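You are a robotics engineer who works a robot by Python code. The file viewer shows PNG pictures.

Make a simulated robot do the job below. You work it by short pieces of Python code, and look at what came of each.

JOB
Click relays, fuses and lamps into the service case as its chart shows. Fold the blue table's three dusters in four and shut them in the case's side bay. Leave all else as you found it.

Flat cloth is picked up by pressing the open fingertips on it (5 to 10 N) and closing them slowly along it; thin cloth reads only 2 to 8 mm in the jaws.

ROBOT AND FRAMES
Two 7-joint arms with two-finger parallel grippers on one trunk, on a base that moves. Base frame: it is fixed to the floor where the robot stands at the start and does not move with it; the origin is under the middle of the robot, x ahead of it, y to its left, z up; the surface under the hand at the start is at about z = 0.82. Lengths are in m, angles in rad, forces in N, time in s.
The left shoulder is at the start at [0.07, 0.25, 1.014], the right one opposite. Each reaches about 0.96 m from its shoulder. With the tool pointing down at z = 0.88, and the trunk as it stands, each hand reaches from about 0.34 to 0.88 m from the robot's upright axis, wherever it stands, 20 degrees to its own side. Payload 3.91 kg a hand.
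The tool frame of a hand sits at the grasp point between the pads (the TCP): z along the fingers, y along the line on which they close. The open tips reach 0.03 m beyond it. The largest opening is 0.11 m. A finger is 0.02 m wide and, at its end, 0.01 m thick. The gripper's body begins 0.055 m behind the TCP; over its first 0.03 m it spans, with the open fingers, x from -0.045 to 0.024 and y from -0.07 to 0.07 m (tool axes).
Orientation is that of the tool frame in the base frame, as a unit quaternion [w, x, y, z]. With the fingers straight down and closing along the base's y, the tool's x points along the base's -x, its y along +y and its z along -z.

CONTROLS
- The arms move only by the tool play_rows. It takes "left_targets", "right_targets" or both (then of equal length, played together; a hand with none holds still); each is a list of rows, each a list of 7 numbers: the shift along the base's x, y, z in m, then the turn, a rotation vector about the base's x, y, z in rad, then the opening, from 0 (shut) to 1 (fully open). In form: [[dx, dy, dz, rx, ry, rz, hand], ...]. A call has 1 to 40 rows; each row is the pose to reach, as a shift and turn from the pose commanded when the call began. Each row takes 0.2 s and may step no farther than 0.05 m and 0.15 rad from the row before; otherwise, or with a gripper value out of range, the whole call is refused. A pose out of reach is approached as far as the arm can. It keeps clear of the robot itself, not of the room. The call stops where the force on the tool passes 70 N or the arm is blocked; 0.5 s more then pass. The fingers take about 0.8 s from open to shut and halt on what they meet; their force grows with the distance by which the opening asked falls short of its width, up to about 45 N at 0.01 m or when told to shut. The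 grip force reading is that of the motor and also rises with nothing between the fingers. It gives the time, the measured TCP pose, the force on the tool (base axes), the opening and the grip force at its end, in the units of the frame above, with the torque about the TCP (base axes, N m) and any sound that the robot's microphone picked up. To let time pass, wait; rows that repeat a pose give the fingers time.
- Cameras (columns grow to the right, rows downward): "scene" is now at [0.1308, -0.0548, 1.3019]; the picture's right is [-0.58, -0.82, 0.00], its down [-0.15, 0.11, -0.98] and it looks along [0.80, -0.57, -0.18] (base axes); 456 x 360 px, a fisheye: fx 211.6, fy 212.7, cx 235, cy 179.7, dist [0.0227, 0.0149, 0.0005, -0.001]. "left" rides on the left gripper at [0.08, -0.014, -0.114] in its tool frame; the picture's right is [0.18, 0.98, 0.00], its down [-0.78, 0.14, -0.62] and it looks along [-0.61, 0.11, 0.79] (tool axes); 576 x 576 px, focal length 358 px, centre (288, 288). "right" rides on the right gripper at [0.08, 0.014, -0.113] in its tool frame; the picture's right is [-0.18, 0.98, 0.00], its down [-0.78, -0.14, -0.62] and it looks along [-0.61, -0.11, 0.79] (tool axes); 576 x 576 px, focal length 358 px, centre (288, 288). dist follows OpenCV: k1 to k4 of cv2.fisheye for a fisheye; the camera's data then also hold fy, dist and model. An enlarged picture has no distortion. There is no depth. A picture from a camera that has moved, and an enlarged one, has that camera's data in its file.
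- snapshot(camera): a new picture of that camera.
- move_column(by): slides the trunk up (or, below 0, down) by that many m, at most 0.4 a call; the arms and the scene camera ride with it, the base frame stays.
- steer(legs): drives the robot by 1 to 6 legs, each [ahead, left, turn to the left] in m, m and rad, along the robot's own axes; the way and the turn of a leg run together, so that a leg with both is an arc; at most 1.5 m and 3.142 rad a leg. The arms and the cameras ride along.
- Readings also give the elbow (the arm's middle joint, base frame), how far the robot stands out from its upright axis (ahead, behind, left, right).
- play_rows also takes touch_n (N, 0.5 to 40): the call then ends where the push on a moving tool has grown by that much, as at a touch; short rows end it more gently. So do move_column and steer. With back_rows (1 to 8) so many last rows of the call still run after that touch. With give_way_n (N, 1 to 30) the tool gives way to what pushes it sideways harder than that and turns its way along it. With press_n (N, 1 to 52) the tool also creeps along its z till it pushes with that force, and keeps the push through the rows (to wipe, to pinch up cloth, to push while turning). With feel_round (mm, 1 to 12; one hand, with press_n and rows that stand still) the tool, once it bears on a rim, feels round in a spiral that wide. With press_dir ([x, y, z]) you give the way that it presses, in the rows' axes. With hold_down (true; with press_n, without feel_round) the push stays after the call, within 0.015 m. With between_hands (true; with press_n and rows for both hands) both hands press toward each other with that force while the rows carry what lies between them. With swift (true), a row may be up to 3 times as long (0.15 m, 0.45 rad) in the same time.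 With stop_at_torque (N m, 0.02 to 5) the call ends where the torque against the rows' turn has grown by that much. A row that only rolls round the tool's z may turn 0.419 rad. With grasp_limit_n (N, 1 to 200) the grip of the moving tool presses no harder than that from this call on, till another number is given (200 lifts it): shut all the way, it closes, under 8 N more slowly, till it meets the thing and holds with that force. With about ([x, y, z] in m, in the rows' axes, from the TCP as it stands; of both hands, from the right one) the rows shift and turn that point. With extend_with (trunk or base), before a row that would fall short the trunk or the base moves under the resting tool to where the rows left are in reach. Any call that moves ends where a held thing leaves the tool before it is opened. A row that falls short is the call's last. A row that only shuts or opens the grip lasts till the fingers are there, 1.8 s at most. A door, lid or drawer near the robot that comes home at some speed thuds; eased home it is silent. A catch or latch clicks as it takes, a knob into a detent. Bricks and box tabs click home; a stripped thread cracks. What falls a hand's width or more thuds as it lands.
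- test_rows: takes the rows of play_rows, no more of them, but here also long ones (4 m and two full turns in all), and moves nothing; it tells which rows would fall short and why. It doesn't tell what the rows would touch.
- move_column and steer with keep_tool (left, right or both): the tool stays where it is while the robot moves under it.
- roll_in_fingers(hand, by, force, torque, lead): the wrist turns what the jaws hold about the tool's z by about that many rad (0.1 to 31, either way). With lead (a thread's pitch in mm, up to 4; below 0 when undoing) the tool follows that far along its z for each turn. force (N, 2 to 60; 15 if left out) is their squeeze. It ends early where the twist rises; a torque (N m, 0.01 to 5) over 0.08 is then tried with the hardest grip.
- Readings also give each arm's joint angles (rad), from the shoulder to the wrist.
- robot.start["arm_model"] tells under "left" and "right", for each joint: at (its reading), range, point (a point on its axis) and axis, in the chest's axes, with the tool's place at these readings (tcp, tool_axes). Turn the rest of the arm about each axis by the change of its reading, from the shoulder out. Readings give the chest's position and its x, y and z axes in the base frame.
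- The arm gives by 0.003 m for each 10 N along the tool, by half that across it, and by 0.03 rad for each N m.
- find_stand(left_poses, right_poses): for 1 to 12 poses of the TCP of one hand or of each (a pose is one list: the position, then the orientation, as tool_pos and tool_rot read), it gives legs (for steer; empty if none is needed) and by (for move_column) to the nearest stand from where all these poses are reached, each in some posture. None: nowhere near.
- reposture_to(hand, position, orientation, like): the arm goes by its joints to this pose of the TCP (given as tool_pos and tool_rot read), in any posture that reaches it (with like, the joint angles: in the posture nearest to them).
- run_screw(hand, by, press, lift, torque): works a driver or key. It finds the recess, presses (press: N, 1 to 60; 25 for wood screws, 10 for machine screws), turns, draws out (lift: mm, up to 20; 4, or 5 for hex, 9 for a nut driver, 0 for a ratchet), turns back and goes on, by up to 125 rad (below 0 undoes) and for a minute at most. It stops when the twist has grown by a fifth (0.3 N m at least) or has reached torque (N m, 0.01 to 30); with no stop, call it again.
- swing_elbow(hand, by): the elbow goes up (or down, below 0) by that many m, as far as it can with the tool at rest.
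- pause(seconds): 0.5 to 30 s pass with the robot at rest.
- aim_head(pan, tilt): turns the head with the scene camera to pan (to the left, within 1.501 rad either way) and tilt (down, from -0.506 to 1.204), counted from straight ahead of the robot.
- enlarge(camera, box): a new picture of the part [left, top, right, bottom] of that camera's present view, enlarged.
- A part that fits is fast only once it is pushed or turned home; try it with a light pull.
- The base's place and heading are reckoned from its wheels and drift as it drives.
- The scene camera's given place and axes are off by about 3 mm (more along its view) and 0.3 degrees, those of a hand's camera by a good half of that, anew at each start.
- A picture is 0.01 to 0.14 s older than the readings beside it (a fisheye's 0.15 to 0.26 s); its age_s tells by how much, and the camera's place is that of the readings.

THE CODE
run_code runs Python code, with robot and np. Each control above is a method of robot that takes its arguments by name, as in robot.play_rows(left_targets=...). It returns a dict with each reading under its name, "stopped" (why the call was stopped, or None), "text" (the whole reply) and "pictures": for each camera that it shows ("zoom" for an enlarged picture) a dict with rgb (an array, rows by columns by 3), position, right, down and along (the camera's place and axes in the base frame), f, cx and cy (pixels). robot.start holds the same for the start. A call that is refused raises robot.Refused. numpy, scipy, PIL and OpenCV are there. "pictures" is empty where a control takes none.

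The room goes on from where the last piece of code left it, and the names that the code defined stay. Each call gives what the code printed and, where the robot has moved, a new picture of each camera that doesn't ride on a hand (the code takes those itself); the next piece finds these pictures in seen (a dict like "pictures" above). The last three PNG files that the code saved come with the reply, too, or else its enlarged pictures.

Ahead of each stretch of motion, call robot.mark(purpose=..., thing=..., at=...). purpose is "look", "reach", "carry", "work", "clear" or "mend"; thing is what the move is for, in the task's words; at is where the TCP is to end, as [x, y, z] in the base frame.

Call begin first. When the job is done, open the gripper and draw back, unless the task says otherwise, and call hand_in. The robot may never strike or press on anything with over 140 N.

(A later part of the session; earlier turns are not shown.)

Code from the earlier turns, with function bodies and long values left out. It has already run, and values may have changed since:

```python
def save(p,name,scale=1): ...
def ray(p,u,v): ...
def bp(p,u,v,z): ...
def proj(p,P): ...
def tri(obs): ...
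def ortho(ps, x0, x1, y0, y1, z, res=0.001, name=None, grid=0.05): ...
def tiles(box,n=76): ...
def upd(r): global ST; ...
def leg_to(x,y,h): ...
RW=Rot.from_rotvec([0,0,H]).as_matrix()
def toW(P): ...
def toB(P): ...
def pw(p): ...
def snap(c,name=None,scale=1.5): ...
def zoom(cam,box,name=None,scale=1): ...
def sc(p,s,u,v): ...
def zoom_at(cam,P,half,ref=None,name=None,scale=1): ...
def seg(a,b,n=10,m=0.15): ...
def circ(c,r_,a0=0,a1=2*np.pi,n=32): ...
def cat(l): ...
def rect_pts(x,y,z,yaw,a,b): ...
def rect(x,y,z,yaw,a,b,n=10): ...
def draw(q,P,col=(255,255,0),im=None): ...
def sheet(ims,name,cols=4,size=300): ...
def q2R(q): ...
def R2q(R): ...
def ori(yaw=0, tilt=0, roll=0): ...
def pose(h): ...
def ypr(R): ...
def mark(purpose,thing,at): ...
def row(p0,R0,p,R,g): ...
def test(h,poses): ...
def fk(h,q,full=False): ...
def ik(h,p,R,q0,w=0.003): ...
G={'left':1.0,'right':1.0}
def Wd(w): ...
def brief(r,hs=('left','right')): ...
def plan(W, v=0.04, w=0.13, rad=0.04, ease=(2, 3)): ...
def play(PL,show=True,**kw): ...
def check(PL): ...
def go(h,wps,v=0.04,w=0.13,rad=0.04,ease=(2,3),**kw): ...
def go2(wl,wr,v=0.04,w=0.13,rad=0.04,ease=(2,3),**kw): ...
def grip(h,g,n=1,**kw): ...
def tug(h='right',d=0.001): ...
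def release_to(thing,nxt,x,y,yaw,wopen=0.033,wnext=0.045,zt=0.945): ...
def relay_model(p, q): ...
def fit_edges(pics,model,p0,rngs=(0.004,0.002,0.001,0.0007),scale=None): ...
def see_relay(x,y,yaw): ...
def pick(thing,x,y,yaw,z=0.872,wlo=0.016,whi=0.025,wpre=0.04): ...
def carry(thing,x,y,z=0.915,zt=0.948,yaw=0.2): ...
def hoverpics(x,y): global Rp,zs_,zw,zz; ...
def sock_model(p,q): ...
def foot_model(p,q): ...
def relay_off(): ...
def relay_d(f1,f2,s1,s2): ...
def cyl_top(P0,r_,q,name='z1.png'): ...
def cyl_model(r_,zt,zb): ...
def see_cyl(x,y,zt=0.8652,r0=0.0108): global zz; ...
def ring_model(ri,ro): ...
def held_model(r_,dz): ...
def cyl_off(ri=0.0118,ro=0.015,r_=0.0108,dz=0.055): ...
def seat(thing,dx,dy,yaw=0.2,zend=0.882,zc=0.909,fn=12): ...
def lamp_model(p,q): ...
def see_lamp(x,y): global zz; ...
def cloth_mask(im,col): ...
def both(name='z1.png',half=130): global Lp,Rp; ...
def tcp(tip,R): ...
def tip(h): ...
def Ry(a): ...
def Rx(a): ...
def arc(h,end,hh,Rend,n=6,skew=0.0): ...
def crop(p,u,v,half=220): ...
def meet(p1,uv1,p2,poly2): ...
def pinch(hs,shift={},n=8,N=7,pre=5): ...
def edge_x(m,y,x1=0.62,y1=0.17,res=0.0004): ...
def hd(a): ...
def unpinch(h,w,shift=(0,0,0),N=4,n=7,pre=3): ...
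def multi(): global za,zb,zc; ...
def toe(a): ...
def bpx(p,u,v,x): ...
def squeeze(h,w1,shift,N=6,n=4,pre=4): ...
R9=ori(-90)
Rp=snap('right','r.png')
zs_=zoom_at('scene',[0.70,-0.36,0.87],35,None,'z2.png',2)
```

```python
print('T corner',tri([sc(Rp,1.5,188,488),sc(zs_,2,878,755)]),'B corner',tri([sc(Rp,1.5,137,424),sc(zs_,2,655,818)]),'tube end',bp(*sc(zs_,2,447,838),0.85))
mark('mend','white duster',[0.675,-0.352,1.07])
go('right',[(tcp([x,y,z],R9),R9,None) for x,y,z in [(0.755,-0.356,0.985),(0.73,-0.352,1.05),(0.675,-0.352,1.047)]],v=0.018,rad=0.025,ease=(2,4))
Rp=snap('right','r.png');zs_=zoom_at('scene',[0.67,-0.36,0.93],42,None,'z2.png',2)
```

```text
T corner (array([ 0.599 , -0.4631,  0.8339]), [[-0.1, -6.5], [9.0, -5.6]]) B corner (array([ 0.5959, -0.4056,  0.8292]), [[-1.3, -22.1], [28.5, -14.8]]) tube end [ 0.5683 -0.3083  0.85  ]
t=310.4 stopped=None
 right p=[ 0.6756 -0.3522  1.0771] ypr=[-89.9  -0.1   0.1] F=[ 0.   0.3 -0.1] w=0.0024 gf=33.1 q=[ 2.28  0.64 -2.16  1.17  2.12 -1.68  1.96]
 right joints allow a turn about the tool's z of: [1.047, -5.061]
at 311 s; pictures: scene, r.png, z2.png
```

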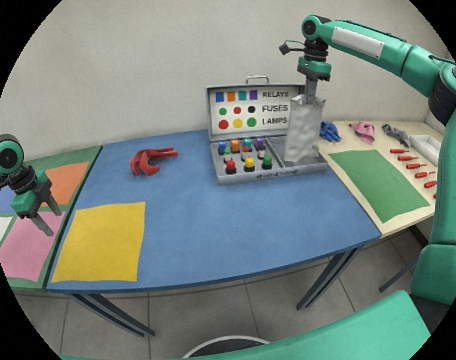

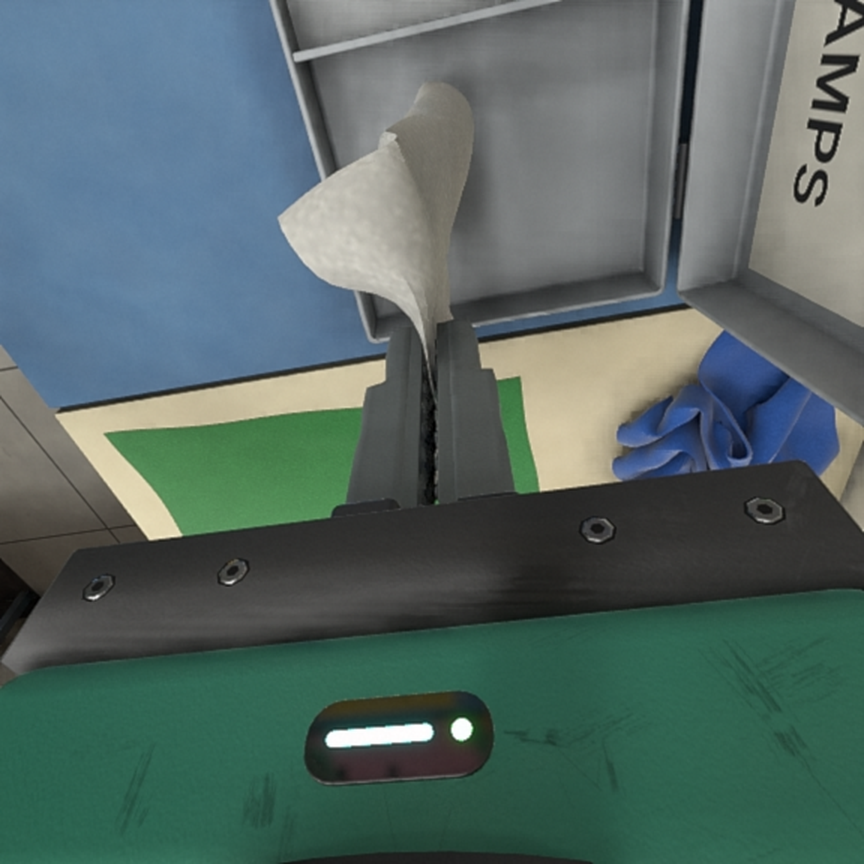

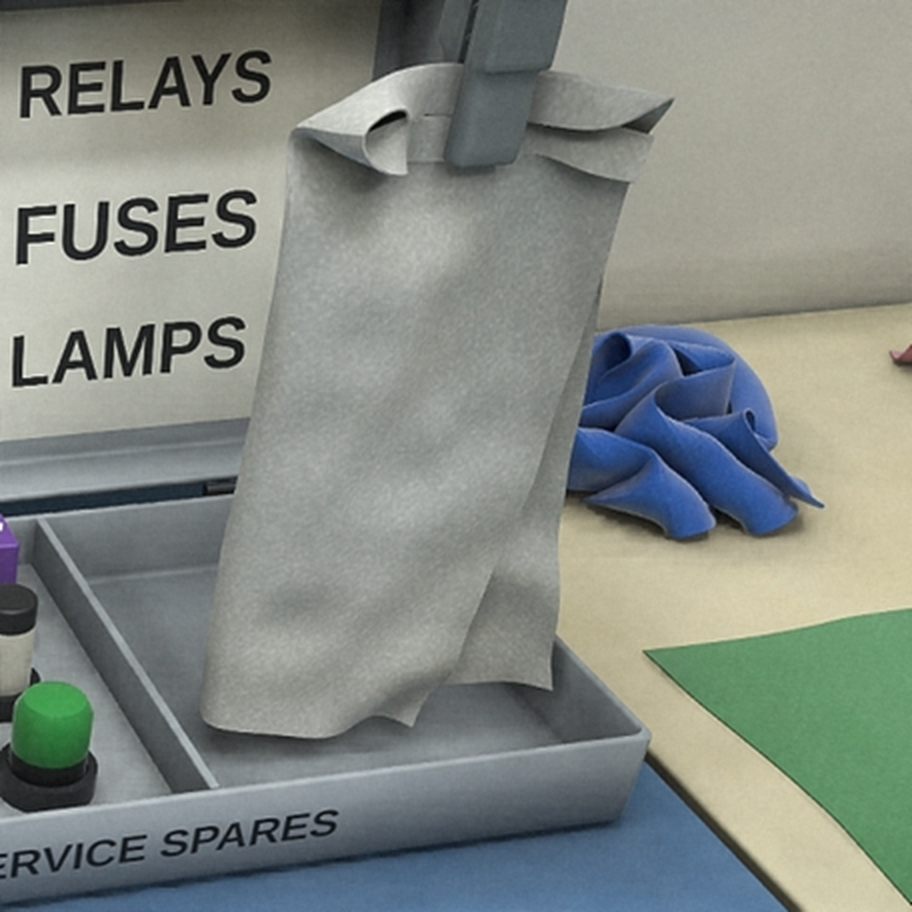

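```python
print('T corner',tri([sc(Rp,1.5,453,322),sc(zs_,2,552,689)]),'tube end',tri([sc(Rp,1.5,432,83),sc(zs_,2,203,718)]))
for x in (0.65,0.665,0.68): print(x,bpx(*sc(zs_,2,414,727),x),bpx(*sc(zs_,2,310,738),x))
a=zoom('right',[200,30,380,260],'z1.png',1.5)
```

```text
T corner (array([ 0.6748, -0.445 ,  0.8379]), [[0.4, -1.9], [2.8, -0.7]]) tube end (array([ 0.6842, -0.3032,  0.837 ]), [[-0.2, 0.9], [-0.9, -0.1]])
0.65 [ 0.65   -0.3708  0.847 ] [ 0.65   -0.3298  0.8478]
0.665 [ 0.665  -0.3811  0.8351] [ 0.665  -0.3389  0.836 ]
0.68 [ 0.68   -0.3914  0.8233] [ 0.68   -0.348   0.8242]
at 311 s; pictures: z1.png
```

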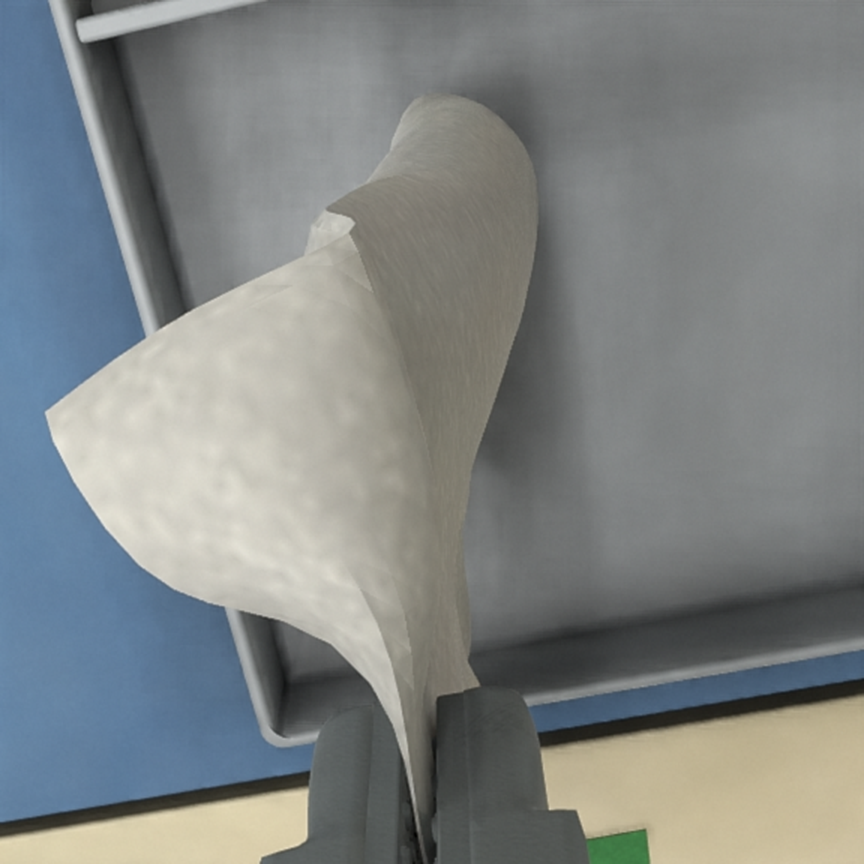

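```python
import inspect
print(pose('right'), pose('left'))
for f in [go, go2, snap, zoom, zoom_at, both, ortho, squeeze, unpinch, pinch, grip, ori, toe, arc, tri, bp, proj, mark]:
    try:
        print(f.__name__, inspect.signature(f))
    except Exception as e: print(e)
s=snap('scene','s0',2)
r=snap('right','r0',1)
l=snap('left','l0',1)
```

```text
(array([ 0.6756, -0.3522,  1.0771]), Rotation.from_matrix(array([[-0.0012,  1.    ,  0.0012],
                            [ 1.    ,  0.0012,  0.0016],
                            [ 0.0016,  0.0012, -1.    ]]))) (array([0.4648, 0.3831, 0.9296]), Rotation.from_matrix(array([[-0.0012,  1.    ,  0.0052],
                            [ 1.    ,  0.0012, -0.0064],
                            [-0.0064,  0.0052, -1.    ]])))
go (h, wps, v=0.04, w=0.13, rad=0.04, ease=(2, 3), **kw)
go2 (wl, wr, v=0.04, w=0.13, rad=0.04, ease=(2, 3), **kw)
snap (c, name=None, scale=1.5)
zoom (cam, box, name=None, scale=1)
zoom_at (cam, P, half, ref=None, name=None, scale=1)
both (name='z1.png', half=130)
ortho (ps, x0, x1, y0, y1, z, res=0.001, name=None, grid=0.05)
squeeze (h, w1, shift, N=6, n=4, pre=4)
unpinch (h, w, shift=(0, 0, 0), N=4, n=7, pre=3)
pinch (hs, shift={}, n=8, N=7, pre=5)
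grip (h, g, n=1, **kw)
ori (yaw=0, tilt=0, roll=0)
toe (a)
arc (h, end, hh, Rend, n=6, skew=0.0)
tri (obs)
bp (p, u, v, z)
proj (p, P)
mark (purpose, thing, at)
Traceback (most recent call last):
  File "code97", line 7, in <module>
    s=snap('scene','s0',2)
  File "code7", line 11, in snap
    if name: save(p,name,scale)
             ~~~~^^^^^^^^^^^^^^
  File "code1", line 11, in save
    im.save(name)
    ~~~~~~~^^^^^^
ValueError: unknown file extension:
at 311 s; pictures: none, as the robot has not moved
```

```python
s=snap('scene','s0.png',2)
r=snap('right','r0.png',1.5)
l=snap('left','l0.png',1.5)
```

```text
at 311 s; pictures: s0.png, r0.png, l0.png
```

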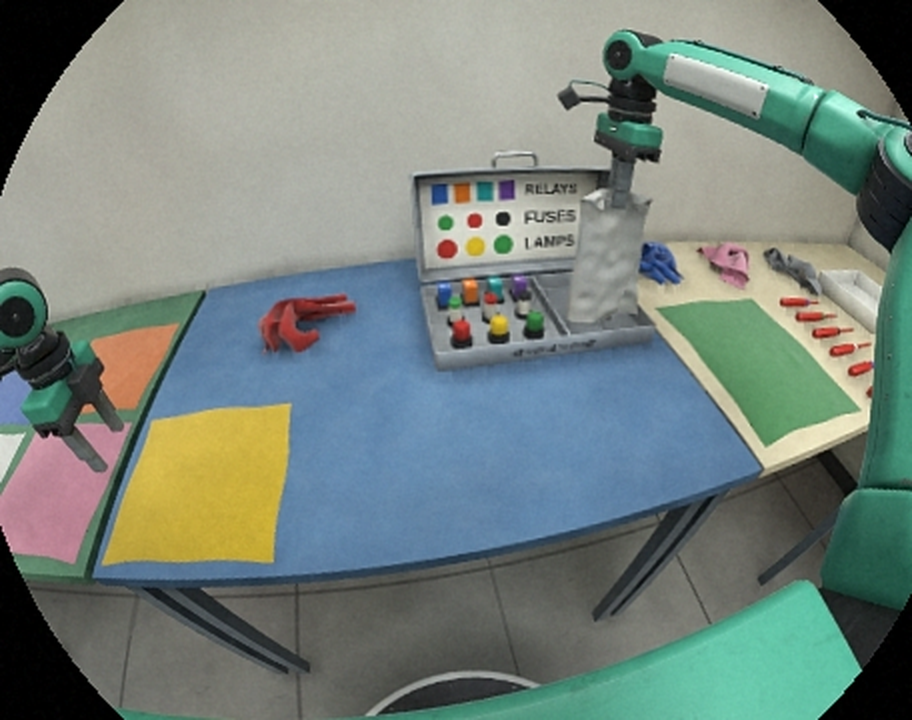

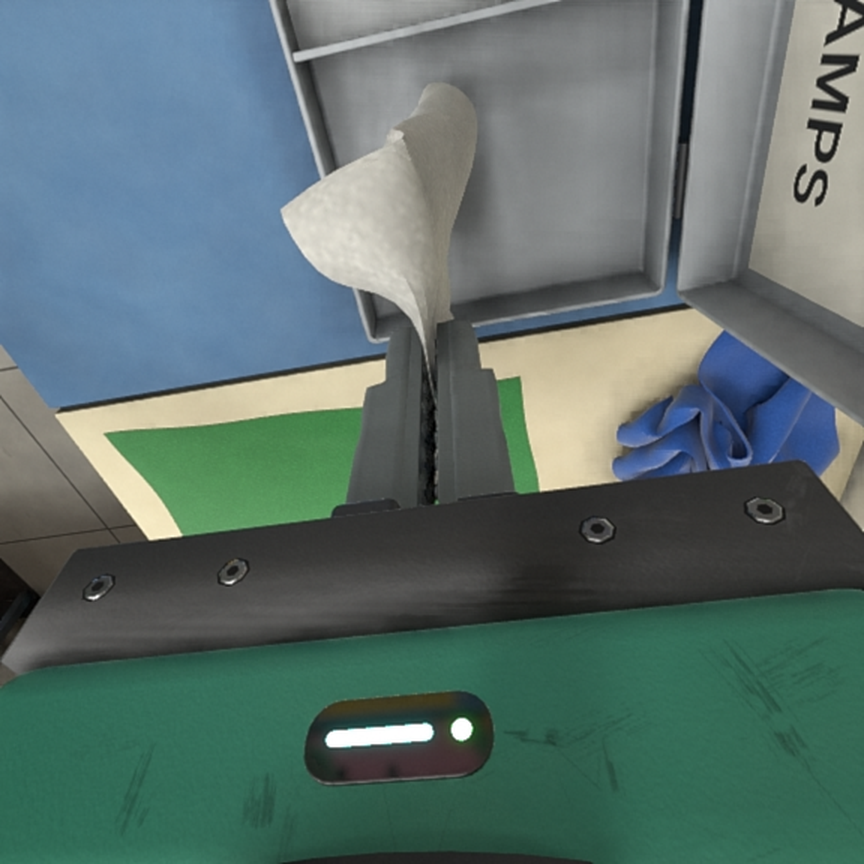

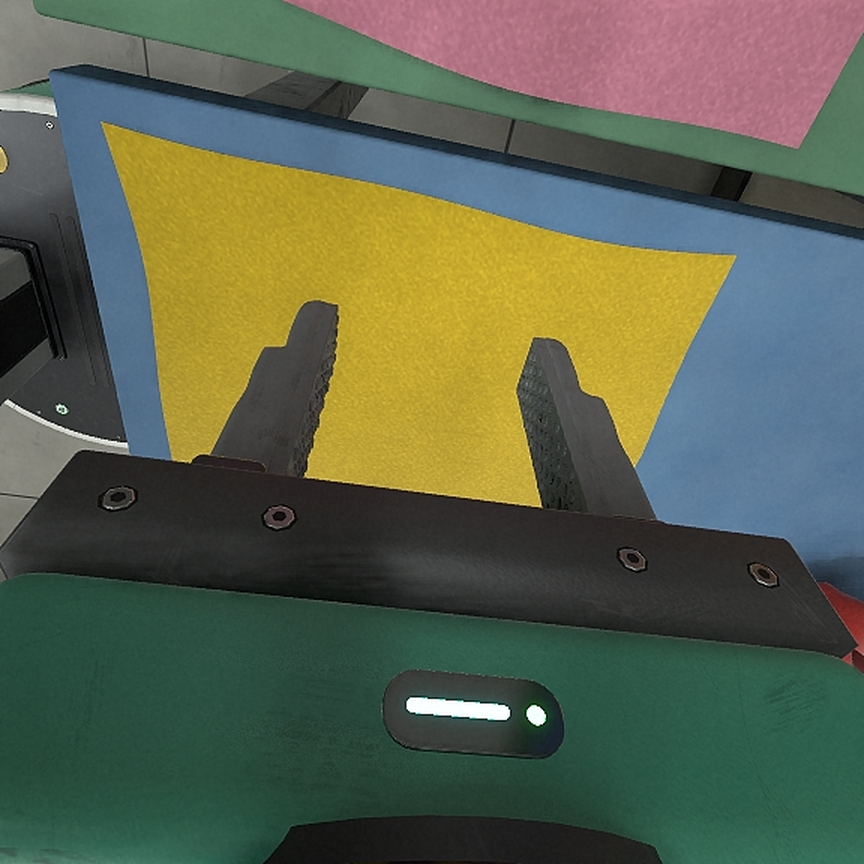

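```python
z=zoom('scene',[265,80,345,180],'z1.png',1)
print(z['rgb'].shape)
import inspect
```

```text
(456, 456, 3)
at 311 s; pictures: z1.png
```

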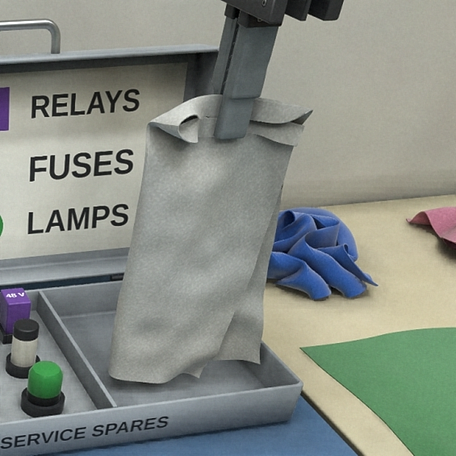

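```python
R9=ori(-90)
mark('work','white duster',(0.757,-0.341,0.945))
r=go('right',[((0.640,-0.339,1.070),R9,None)],v=0.012,ease=(2,3),show=False)
r=go('right',[((0.650,-0.339,1.052),R9,None),((0.757,-0.341,0.945),R9,None)],v=0.015,rad=0.01,ease=(2,3))
both('z1.png',200)
```

```text
t=315.8 stopped=None
 right p=[ 0.7576 -0.3405  0.9447] ypr=[-90.1   0.1  -0.1] F=[0.3 0.1 0.4] w=0.0024 gf=33.2 q=[ 2.    0.52 -2.16  0.95  2.08 -1.51  1.88]
 right joints allow a turn about the tool's z of: [1.222, -4.887]
at 316 s; pictures: scene, z1.png
```

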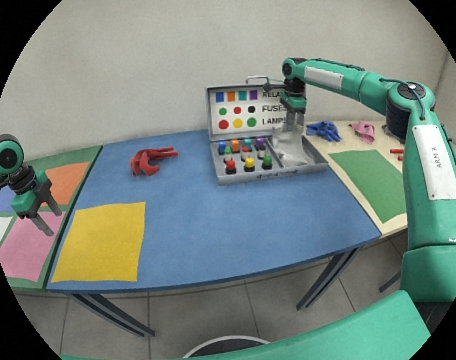

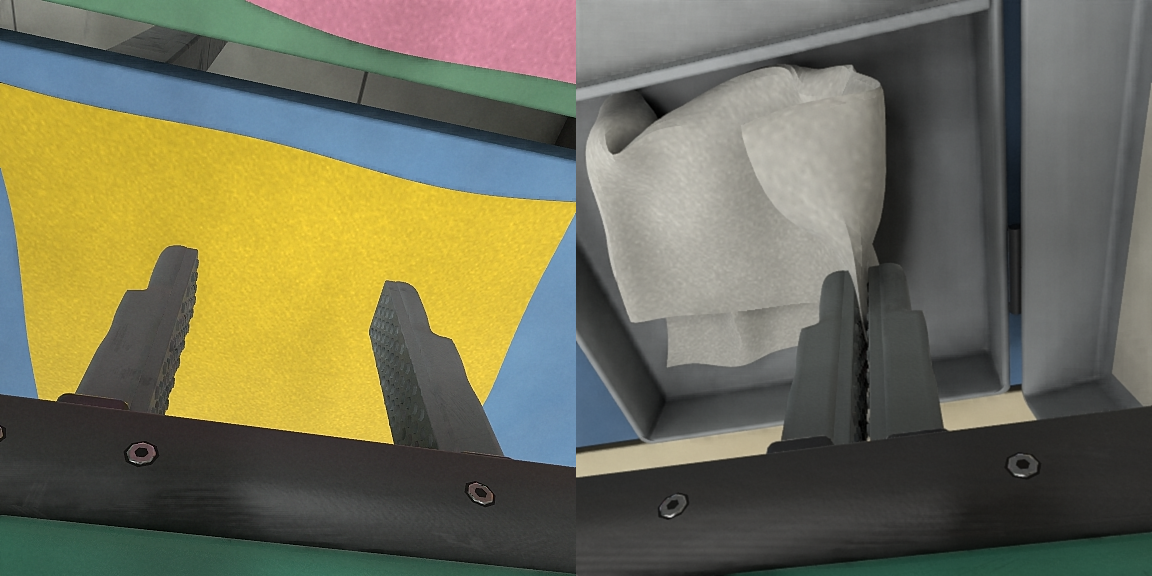

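```python
r=snap('right','r0.png',1.5)
o=ortho([r],0.58,0.84,-0.48,-0.25,0.828,0.0004,'o1.png',0.02)
z=zoom('scene',[260,115,340,185],'z1.png',2)
```

```text
at 316 s; pictures: r0.png, o1.png, z1.png
```

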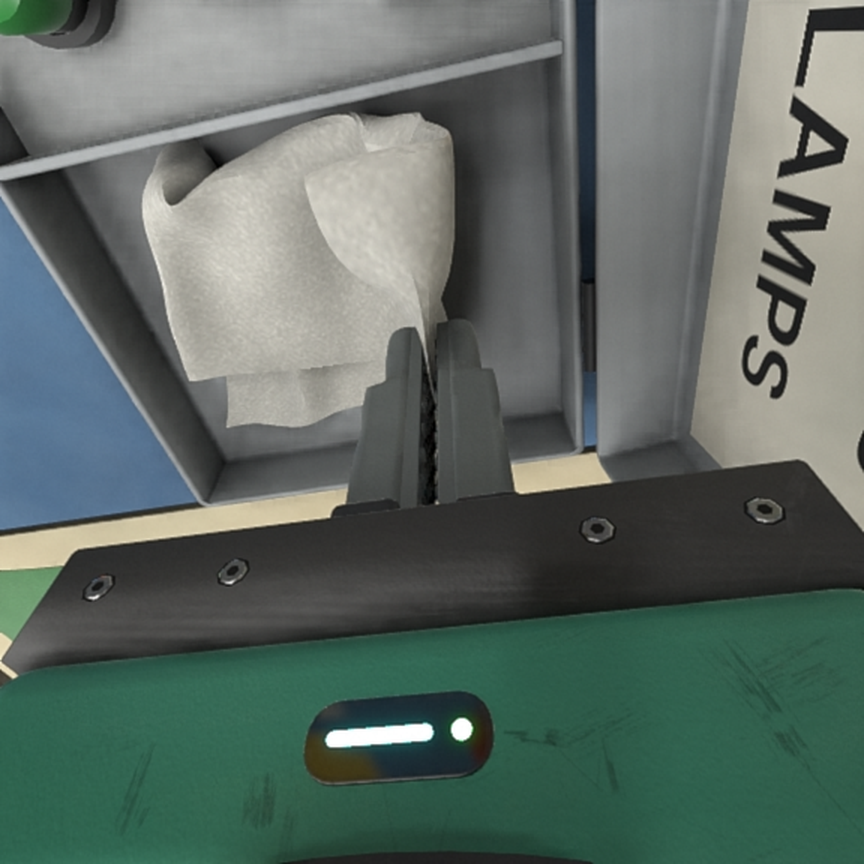

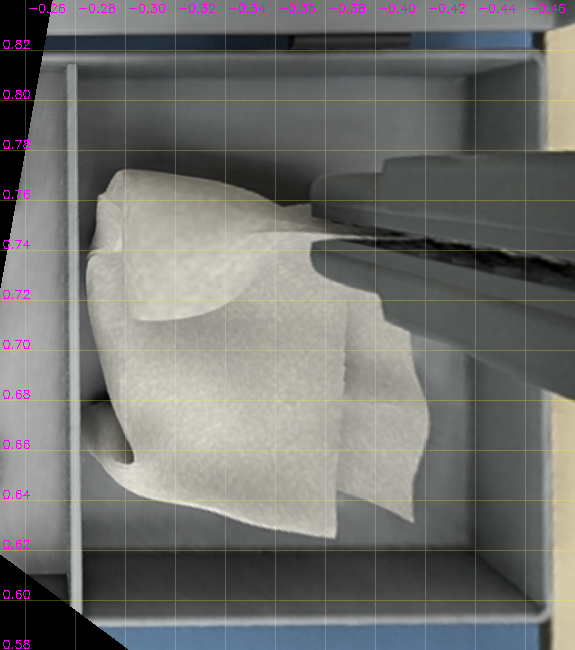

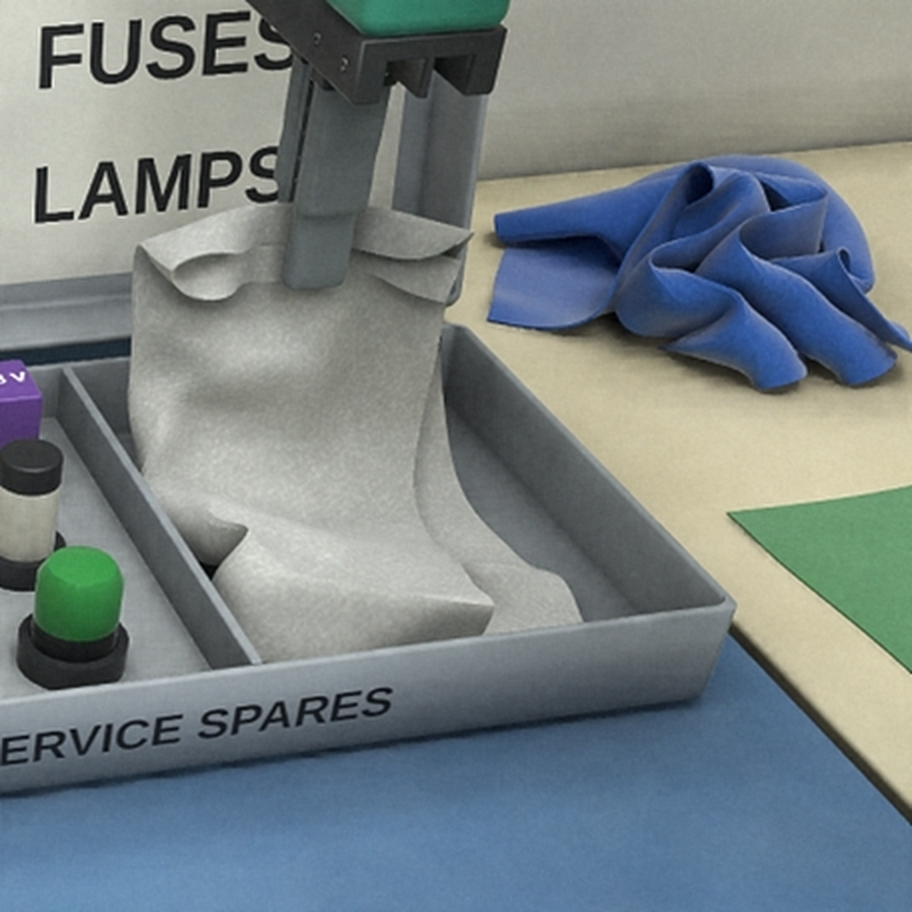

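```python
Ra=Ry(-25)*R9; Rb=Ry(-35)*R9
print(Ra.apply([0,0,1]))
mark('work','white duster',tuple(tcp((0.705,-0.349,0.880),Rb)))
r=go('right',[(tcp((0.788,-0.346,0.908),Ra),Ra,None)],v=0.015,w=0.09,ease=(2,2),show=False)
p1=snap('right','r0.png',1.2)
r=go('right',[(tcp((0.745,-0.348,0.908),Rb),Rb,None),(tcp((0.705,-0.349,0.880),Rb),Rb,None)],v=0.015,w=0.09,ease=(2,2))
p2=snap('right','r1.png',1.2)
z=zoom('scene',[260,115,340,185],'z1.png',2)
```

```text
[ 0.4226 -0.     -0.9063]
t=319.9 stopped=None
 right p=[ 0.6875 -0.3498  0.9042] ypr=[-90.1   0.1  35.1] F=[0.5 0.2 0.3] w=0.0024 gf=33.5 q=[ 2.06  0.97 -2.1   1.77  1.34 -0.97  2.46]
 right joints allow a turn about the tool's z of: [0.524, -5.411]
at 320 s; pictures: scene, r0.png, r1.png, z1.png
```

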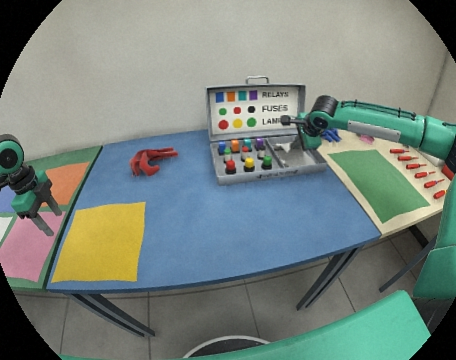

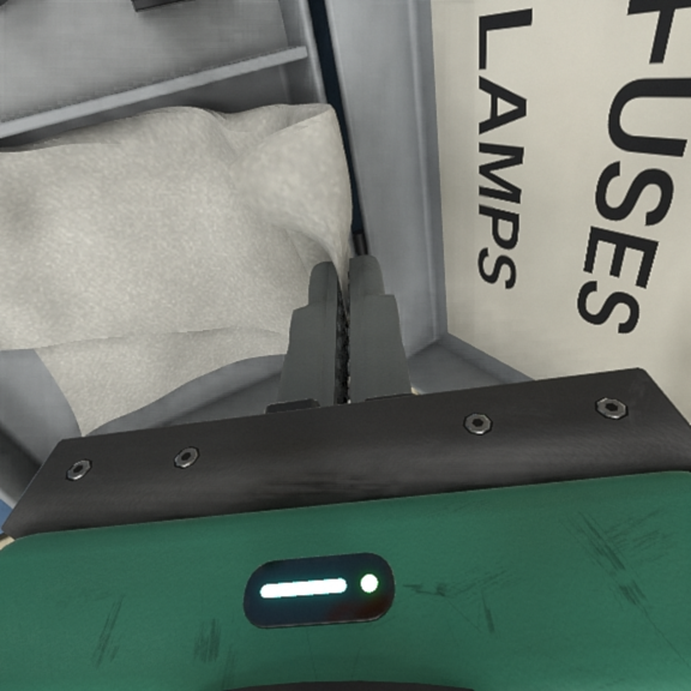

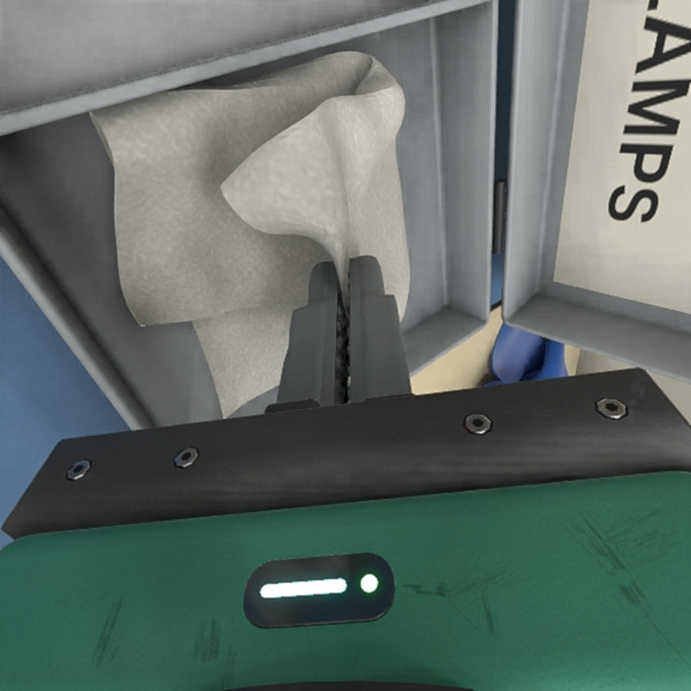

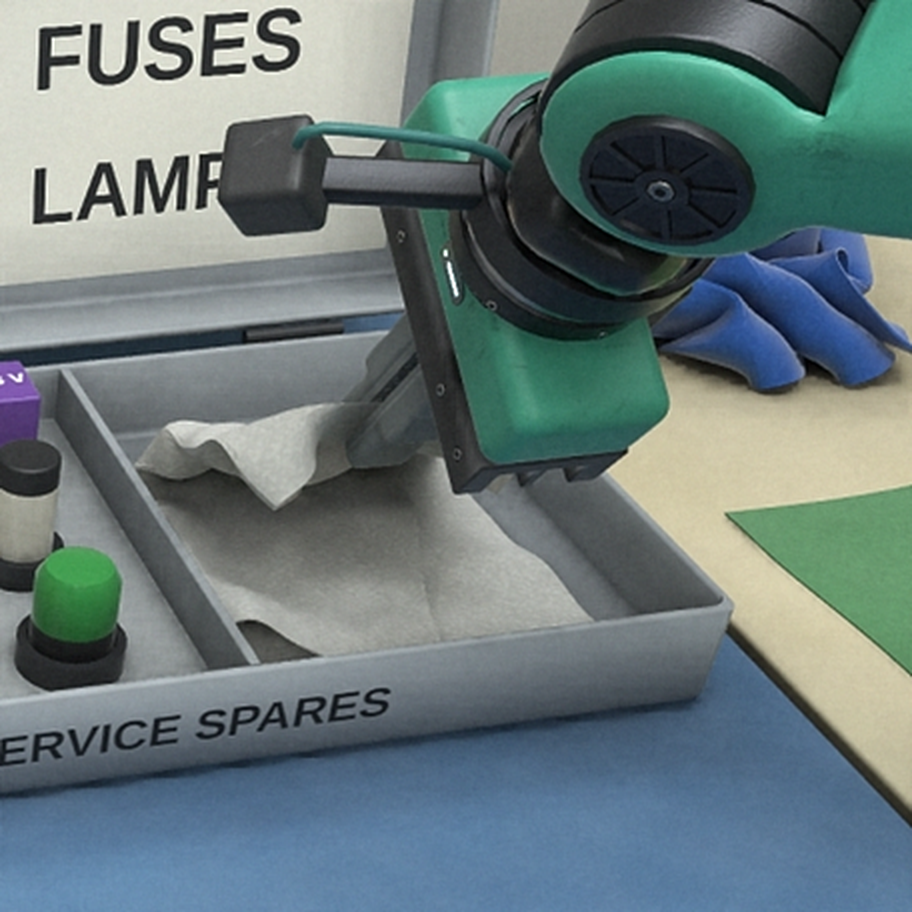

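```python
o=ortho([p2],0.58,0.84,-0.48,-0.25,0.828,0.0004,'o1.png',0.02)
for uv in [(90,113),(139,326),(222,418),(192,322),(220,187),(360,52),(410,300)]:
    print(uv,[np.round(bp(p2,uv[0]/1.2,uv[1]/1.2,z),3) for z in (0.828,0.845)])
```

```text
(90, 113) [array([ 0.653, -0.282,  0.828]), array([ 0.651, -0.281,  0.845])]
(139, 326) [array([ 0.634, -0.356,  0.828]), array([ 0.634, -0.348,  0.845])]
(222, 418) [array([ 0.646, -0.422,  0.828]), array([ 0.645, -0.408,  0.845])]
(192, 322) [array([ 0.653, -0.365,  0.828]), array([ 0.651, -0.356,  0.845])]
(220, 187) [array([ 0.686, -0.317,  0.828]), array([ 0.681, -0.312,  0.845])]
(360, 52) [array([ 0.762, -0.285,  0.828]), array([ 0.75 , -0.284,  0.845])]
(410, 300) [array([ 0.776, -0.416,  0.828]), array([ 0.762, -0.402,  0.845])]
at 320 s; pictures: o1.png
```

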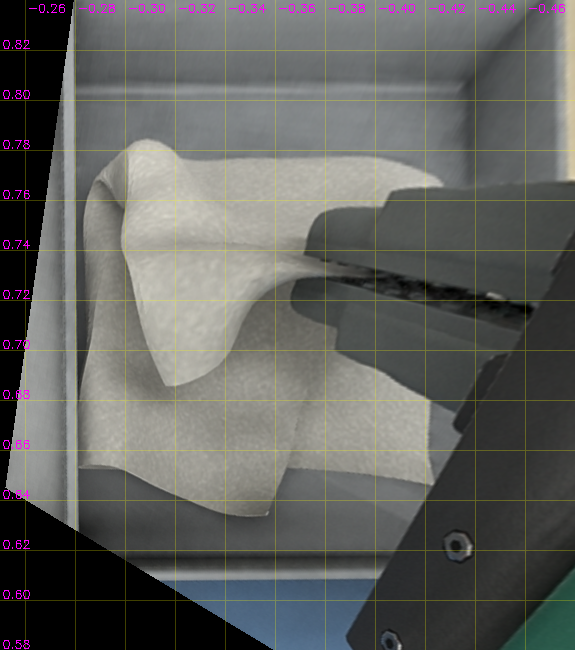

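```python
def slide(h,shift,N=3,n=4,pre=4,dirn=(0,0,-1)):
    g=G[h];s=RW@np.array(shift,float)
    rows=[[0,0,0,0,0,0,g]]*pre+[[*(s*(i+1)/n),0,0,0,g] for i in range(n)]
    r=upd(robot.play_rows(**{h+'_targets':[[float(x) for x in r_] for r_ in rows]},press_n=N,press_dir=[float(x) for x in RW@np.array(dirn,float)]));brief(r,[h]);return r
mark('mend','white duster',tuple(tcp((0.672,-0.392,0.832),Ra)))
r=go('right',[(tcp((0.676,-0.342,0.862),Ra),Ra,None),(tcp((0.670,-0.340,0.840),Ra),Ra,None)],v=0.015,w=0.09,ease=(2,2))
p1=snap('right','r0.png',1.2)
r=slide('right',(0.002,-0.025,0),N=3,n=4,pre=5)
print(tip('right'))
p2=snap('right','r1.png',1.2)
z=zoom('scene',[260,115,340,185],'z1.png',2)
```

```text
t=321.5 stopped=None
 right p=[ 0.6568 -0.3393  0.8673] ypr=[-90.   -0.2  25.1] F=[0.3 0.1 0.3] w=0.0023 gf=33.1 q=[ 2.04  0.96 -2.12  1.79  1.47 -1.05  2.43]
 right joints allow a turn about the tool's z of: [0.524, -5.411]
t=323.7 stopped=None
 right p=[ 0.6593 -0.3639  0.858 ] ypr=[-89.9  -0.3  25.2] F=[0.2 1.  2.7] w=0.0023 gf=32.9 q=[ 2.02  1.   -2.12  1.76  1.46 -1.03  2.37]
 right joints allow a turn about the tool's z of: [0.524, -5.236]
[ 0.6721 -0.3637  0.8309]
at 324 s; pictures: scene, r0.png, r1.png, z1.png
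```

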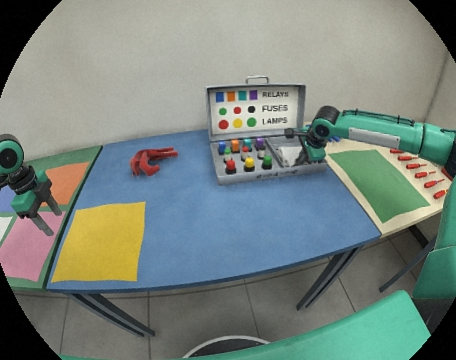

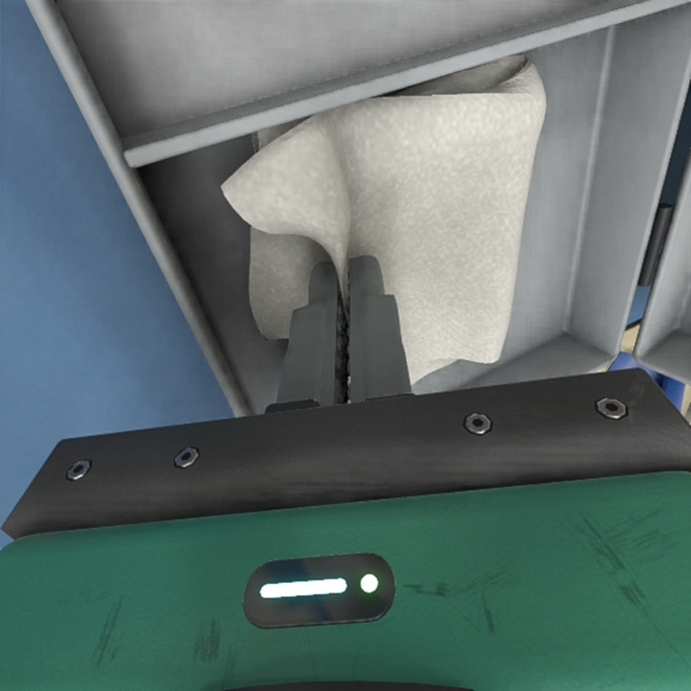

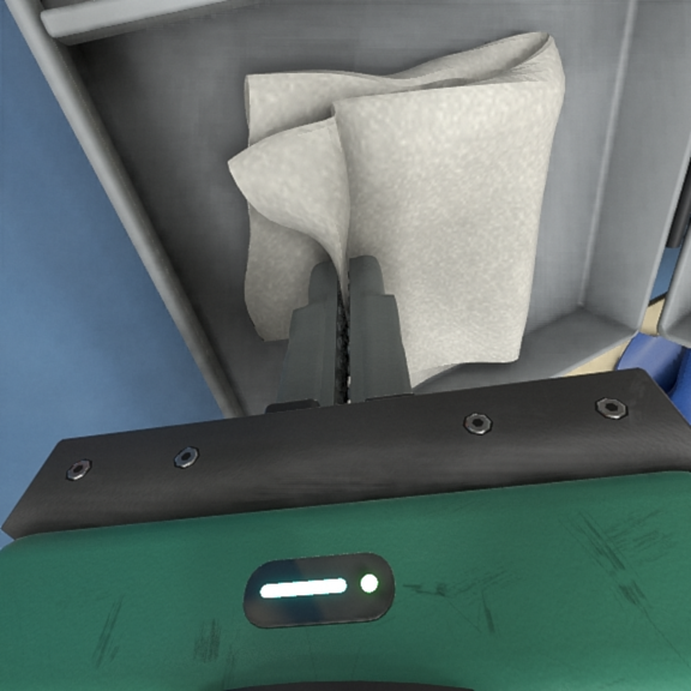

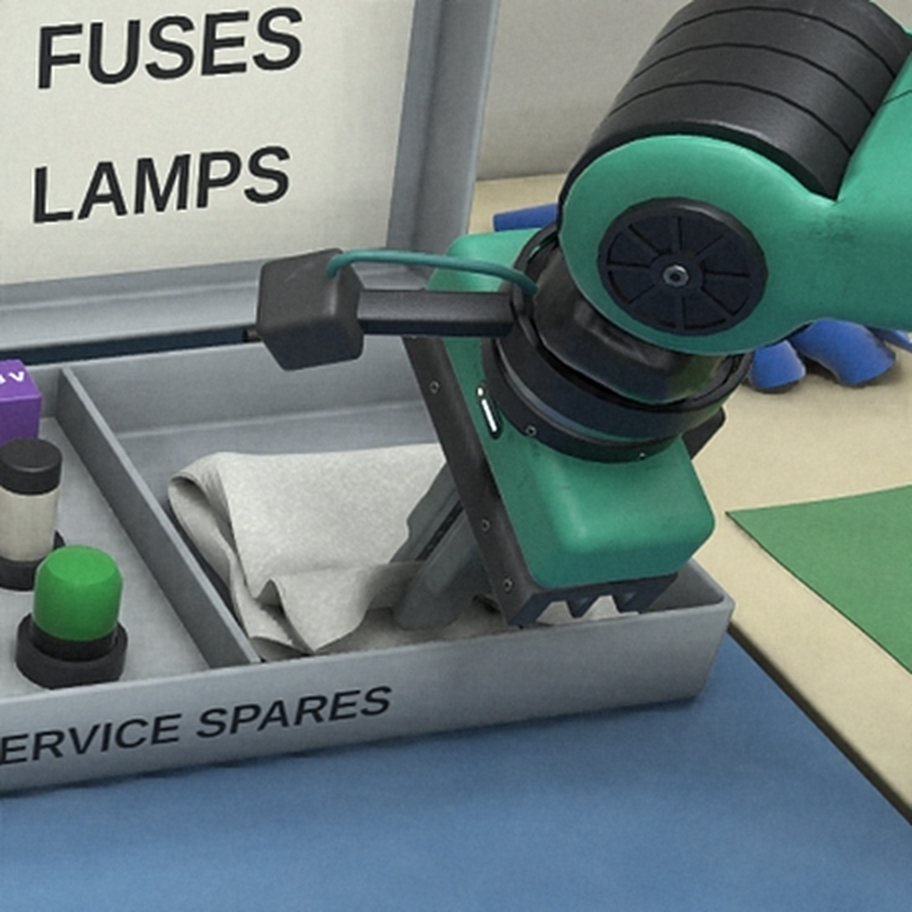

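```python
for nm,p,uvs in [('before',p1,[(258,132),(268,338),(525,57),(498,360),(412,385)]),('after',p2,[(247,75),(265,340),(545,33),(517,360),(412,388),(335,100)])]:
    for uv in uvs:
        print(nm,uv,[np.round(bp(p,uv[0]/1.2,uv[1]/1.2,z),3) for z in (0.83,0.845)])
z=zoom('scene',[295,155,335,180],'z1.png',2)
o=ortho([p2],0.58,0.84,-0.48,-0.25,0.832,0.0004,'o1.png',0.02)
```

```text
before (258, 132) [array([ 0.655, -0.284,  0.83 ]), array([ 0.651, -0.282,  0.845])]
before (268, 338) [array([ 0.636, -0.356,  0.83 ]), array([ 0.635, -0.347,  0.845])]
before (525, 57) [array([ 0.759, -0.285,  0.83 ]), array([ 0.745, -0.282,  0.845])]
before (498, 360) [array([ 0.753, -0.429,  0.83 ]), array([ 0.74 , -0.412,  0.845])]
before (412, 385) [array([ 0.697, -0.417,  0.83 ]), array([ 0.69 , -0.401,  0.845])]
after (247, 75) [array([ 0.656, -0.294,  0.83 ]), array([ 0.653, -0.293,  0.845])]
after (265, 340) [array([ 0.636, -0.375,  0.83 ]), array([ 0.635, -0.366,  0.845])]
after (545, 33) [array([ 0.761, -0.303,  0.83 ]), array([ 0.746, -0.301,  0.845])]
after (517, 360) [array([ 0.761, -0.45 ,  0.83 ]), array([ 0.746, -0.432,  0.845])]
after (412, 388) [array([ 0.695, -0.434,  0.83 ]), array([ 0.687, -0.418,  0.845])]
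after (335, 100) [array([ 0.681, -0.305,  0.83 ]), array([ 0.674, -0.303,  0.845])]
at 324 s; pictures: z1.png, o1.png
```

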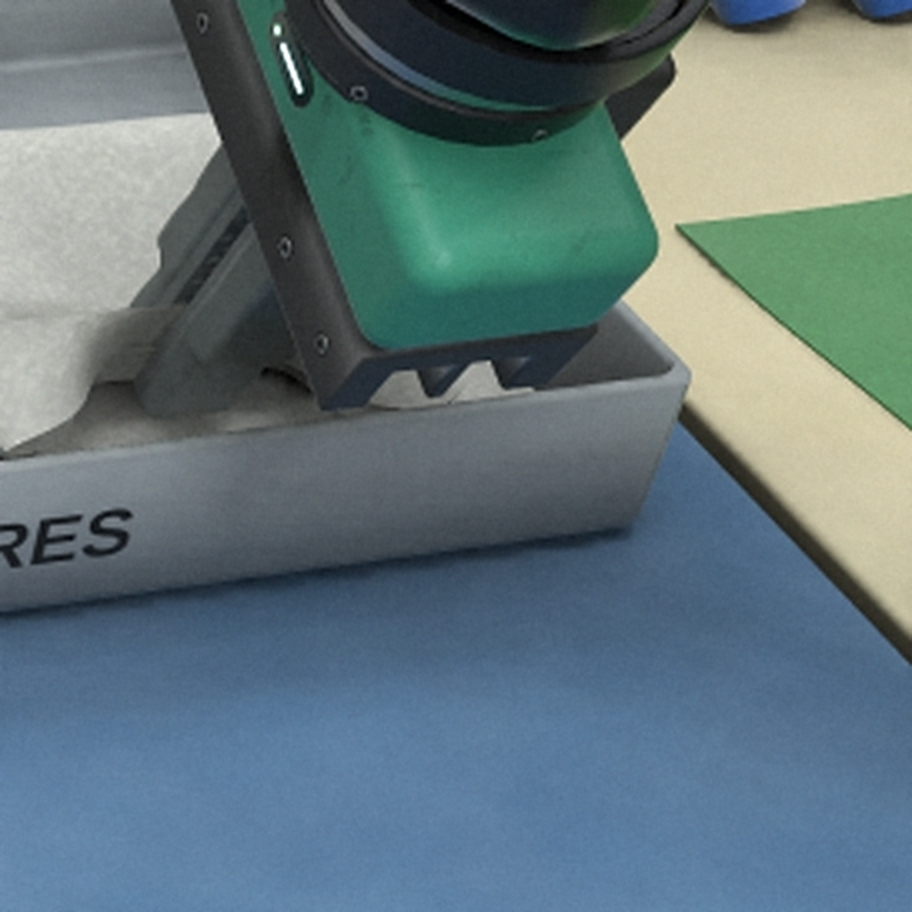

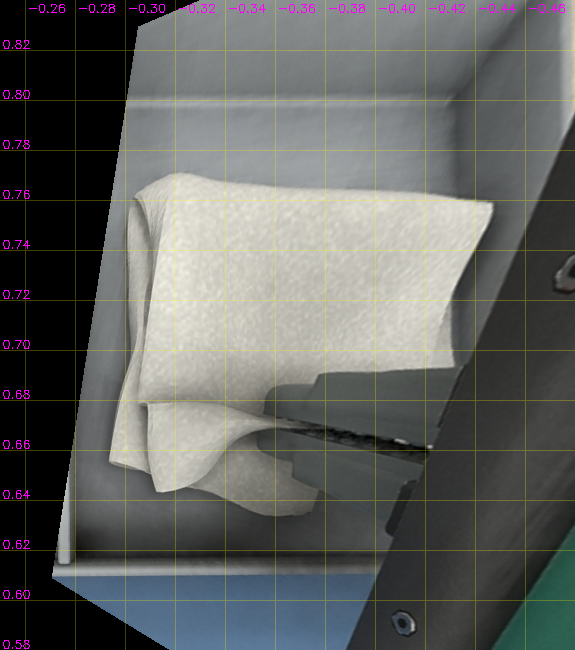

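```python
Rc=Ry(-20)*R9
mark('mend','white duster',tuple(tcp((0.70,-0.343,0.875),Rc)))
r=go('right',[(tcp((0.676,-0.362,0.848),Ra),Ra,None),(tcp((0.70,-0.343,0.875),Rc),Rc,None)],v=0.015,w=0.09,ease=(2,2))
p1=snap('right','r0.png',1.2)
o=ortho([p1],0.58,0.84,-0.48,-0.25,0.829,0.0004,'o1.png',0.02)
z=zoom('scene',[260,115,340,185],'z1.png',2)
```

```text
t=325.4 stopped=None
 right p=[ 0.6894 -0.3433  0.9013] ypr=[-89.8   0.2  19.9] F=[0.2 0.1 0. ] w=0.0023 gf=33.4 q=[ 2.04  0.87 -2.08  1.6   1.64 -1.16  2.27]
 right joints allow a turn about the tool's z of: [0.698, -5.236]
at 325 s; pictures: scene, r0.png, o1.png, z1.png
```

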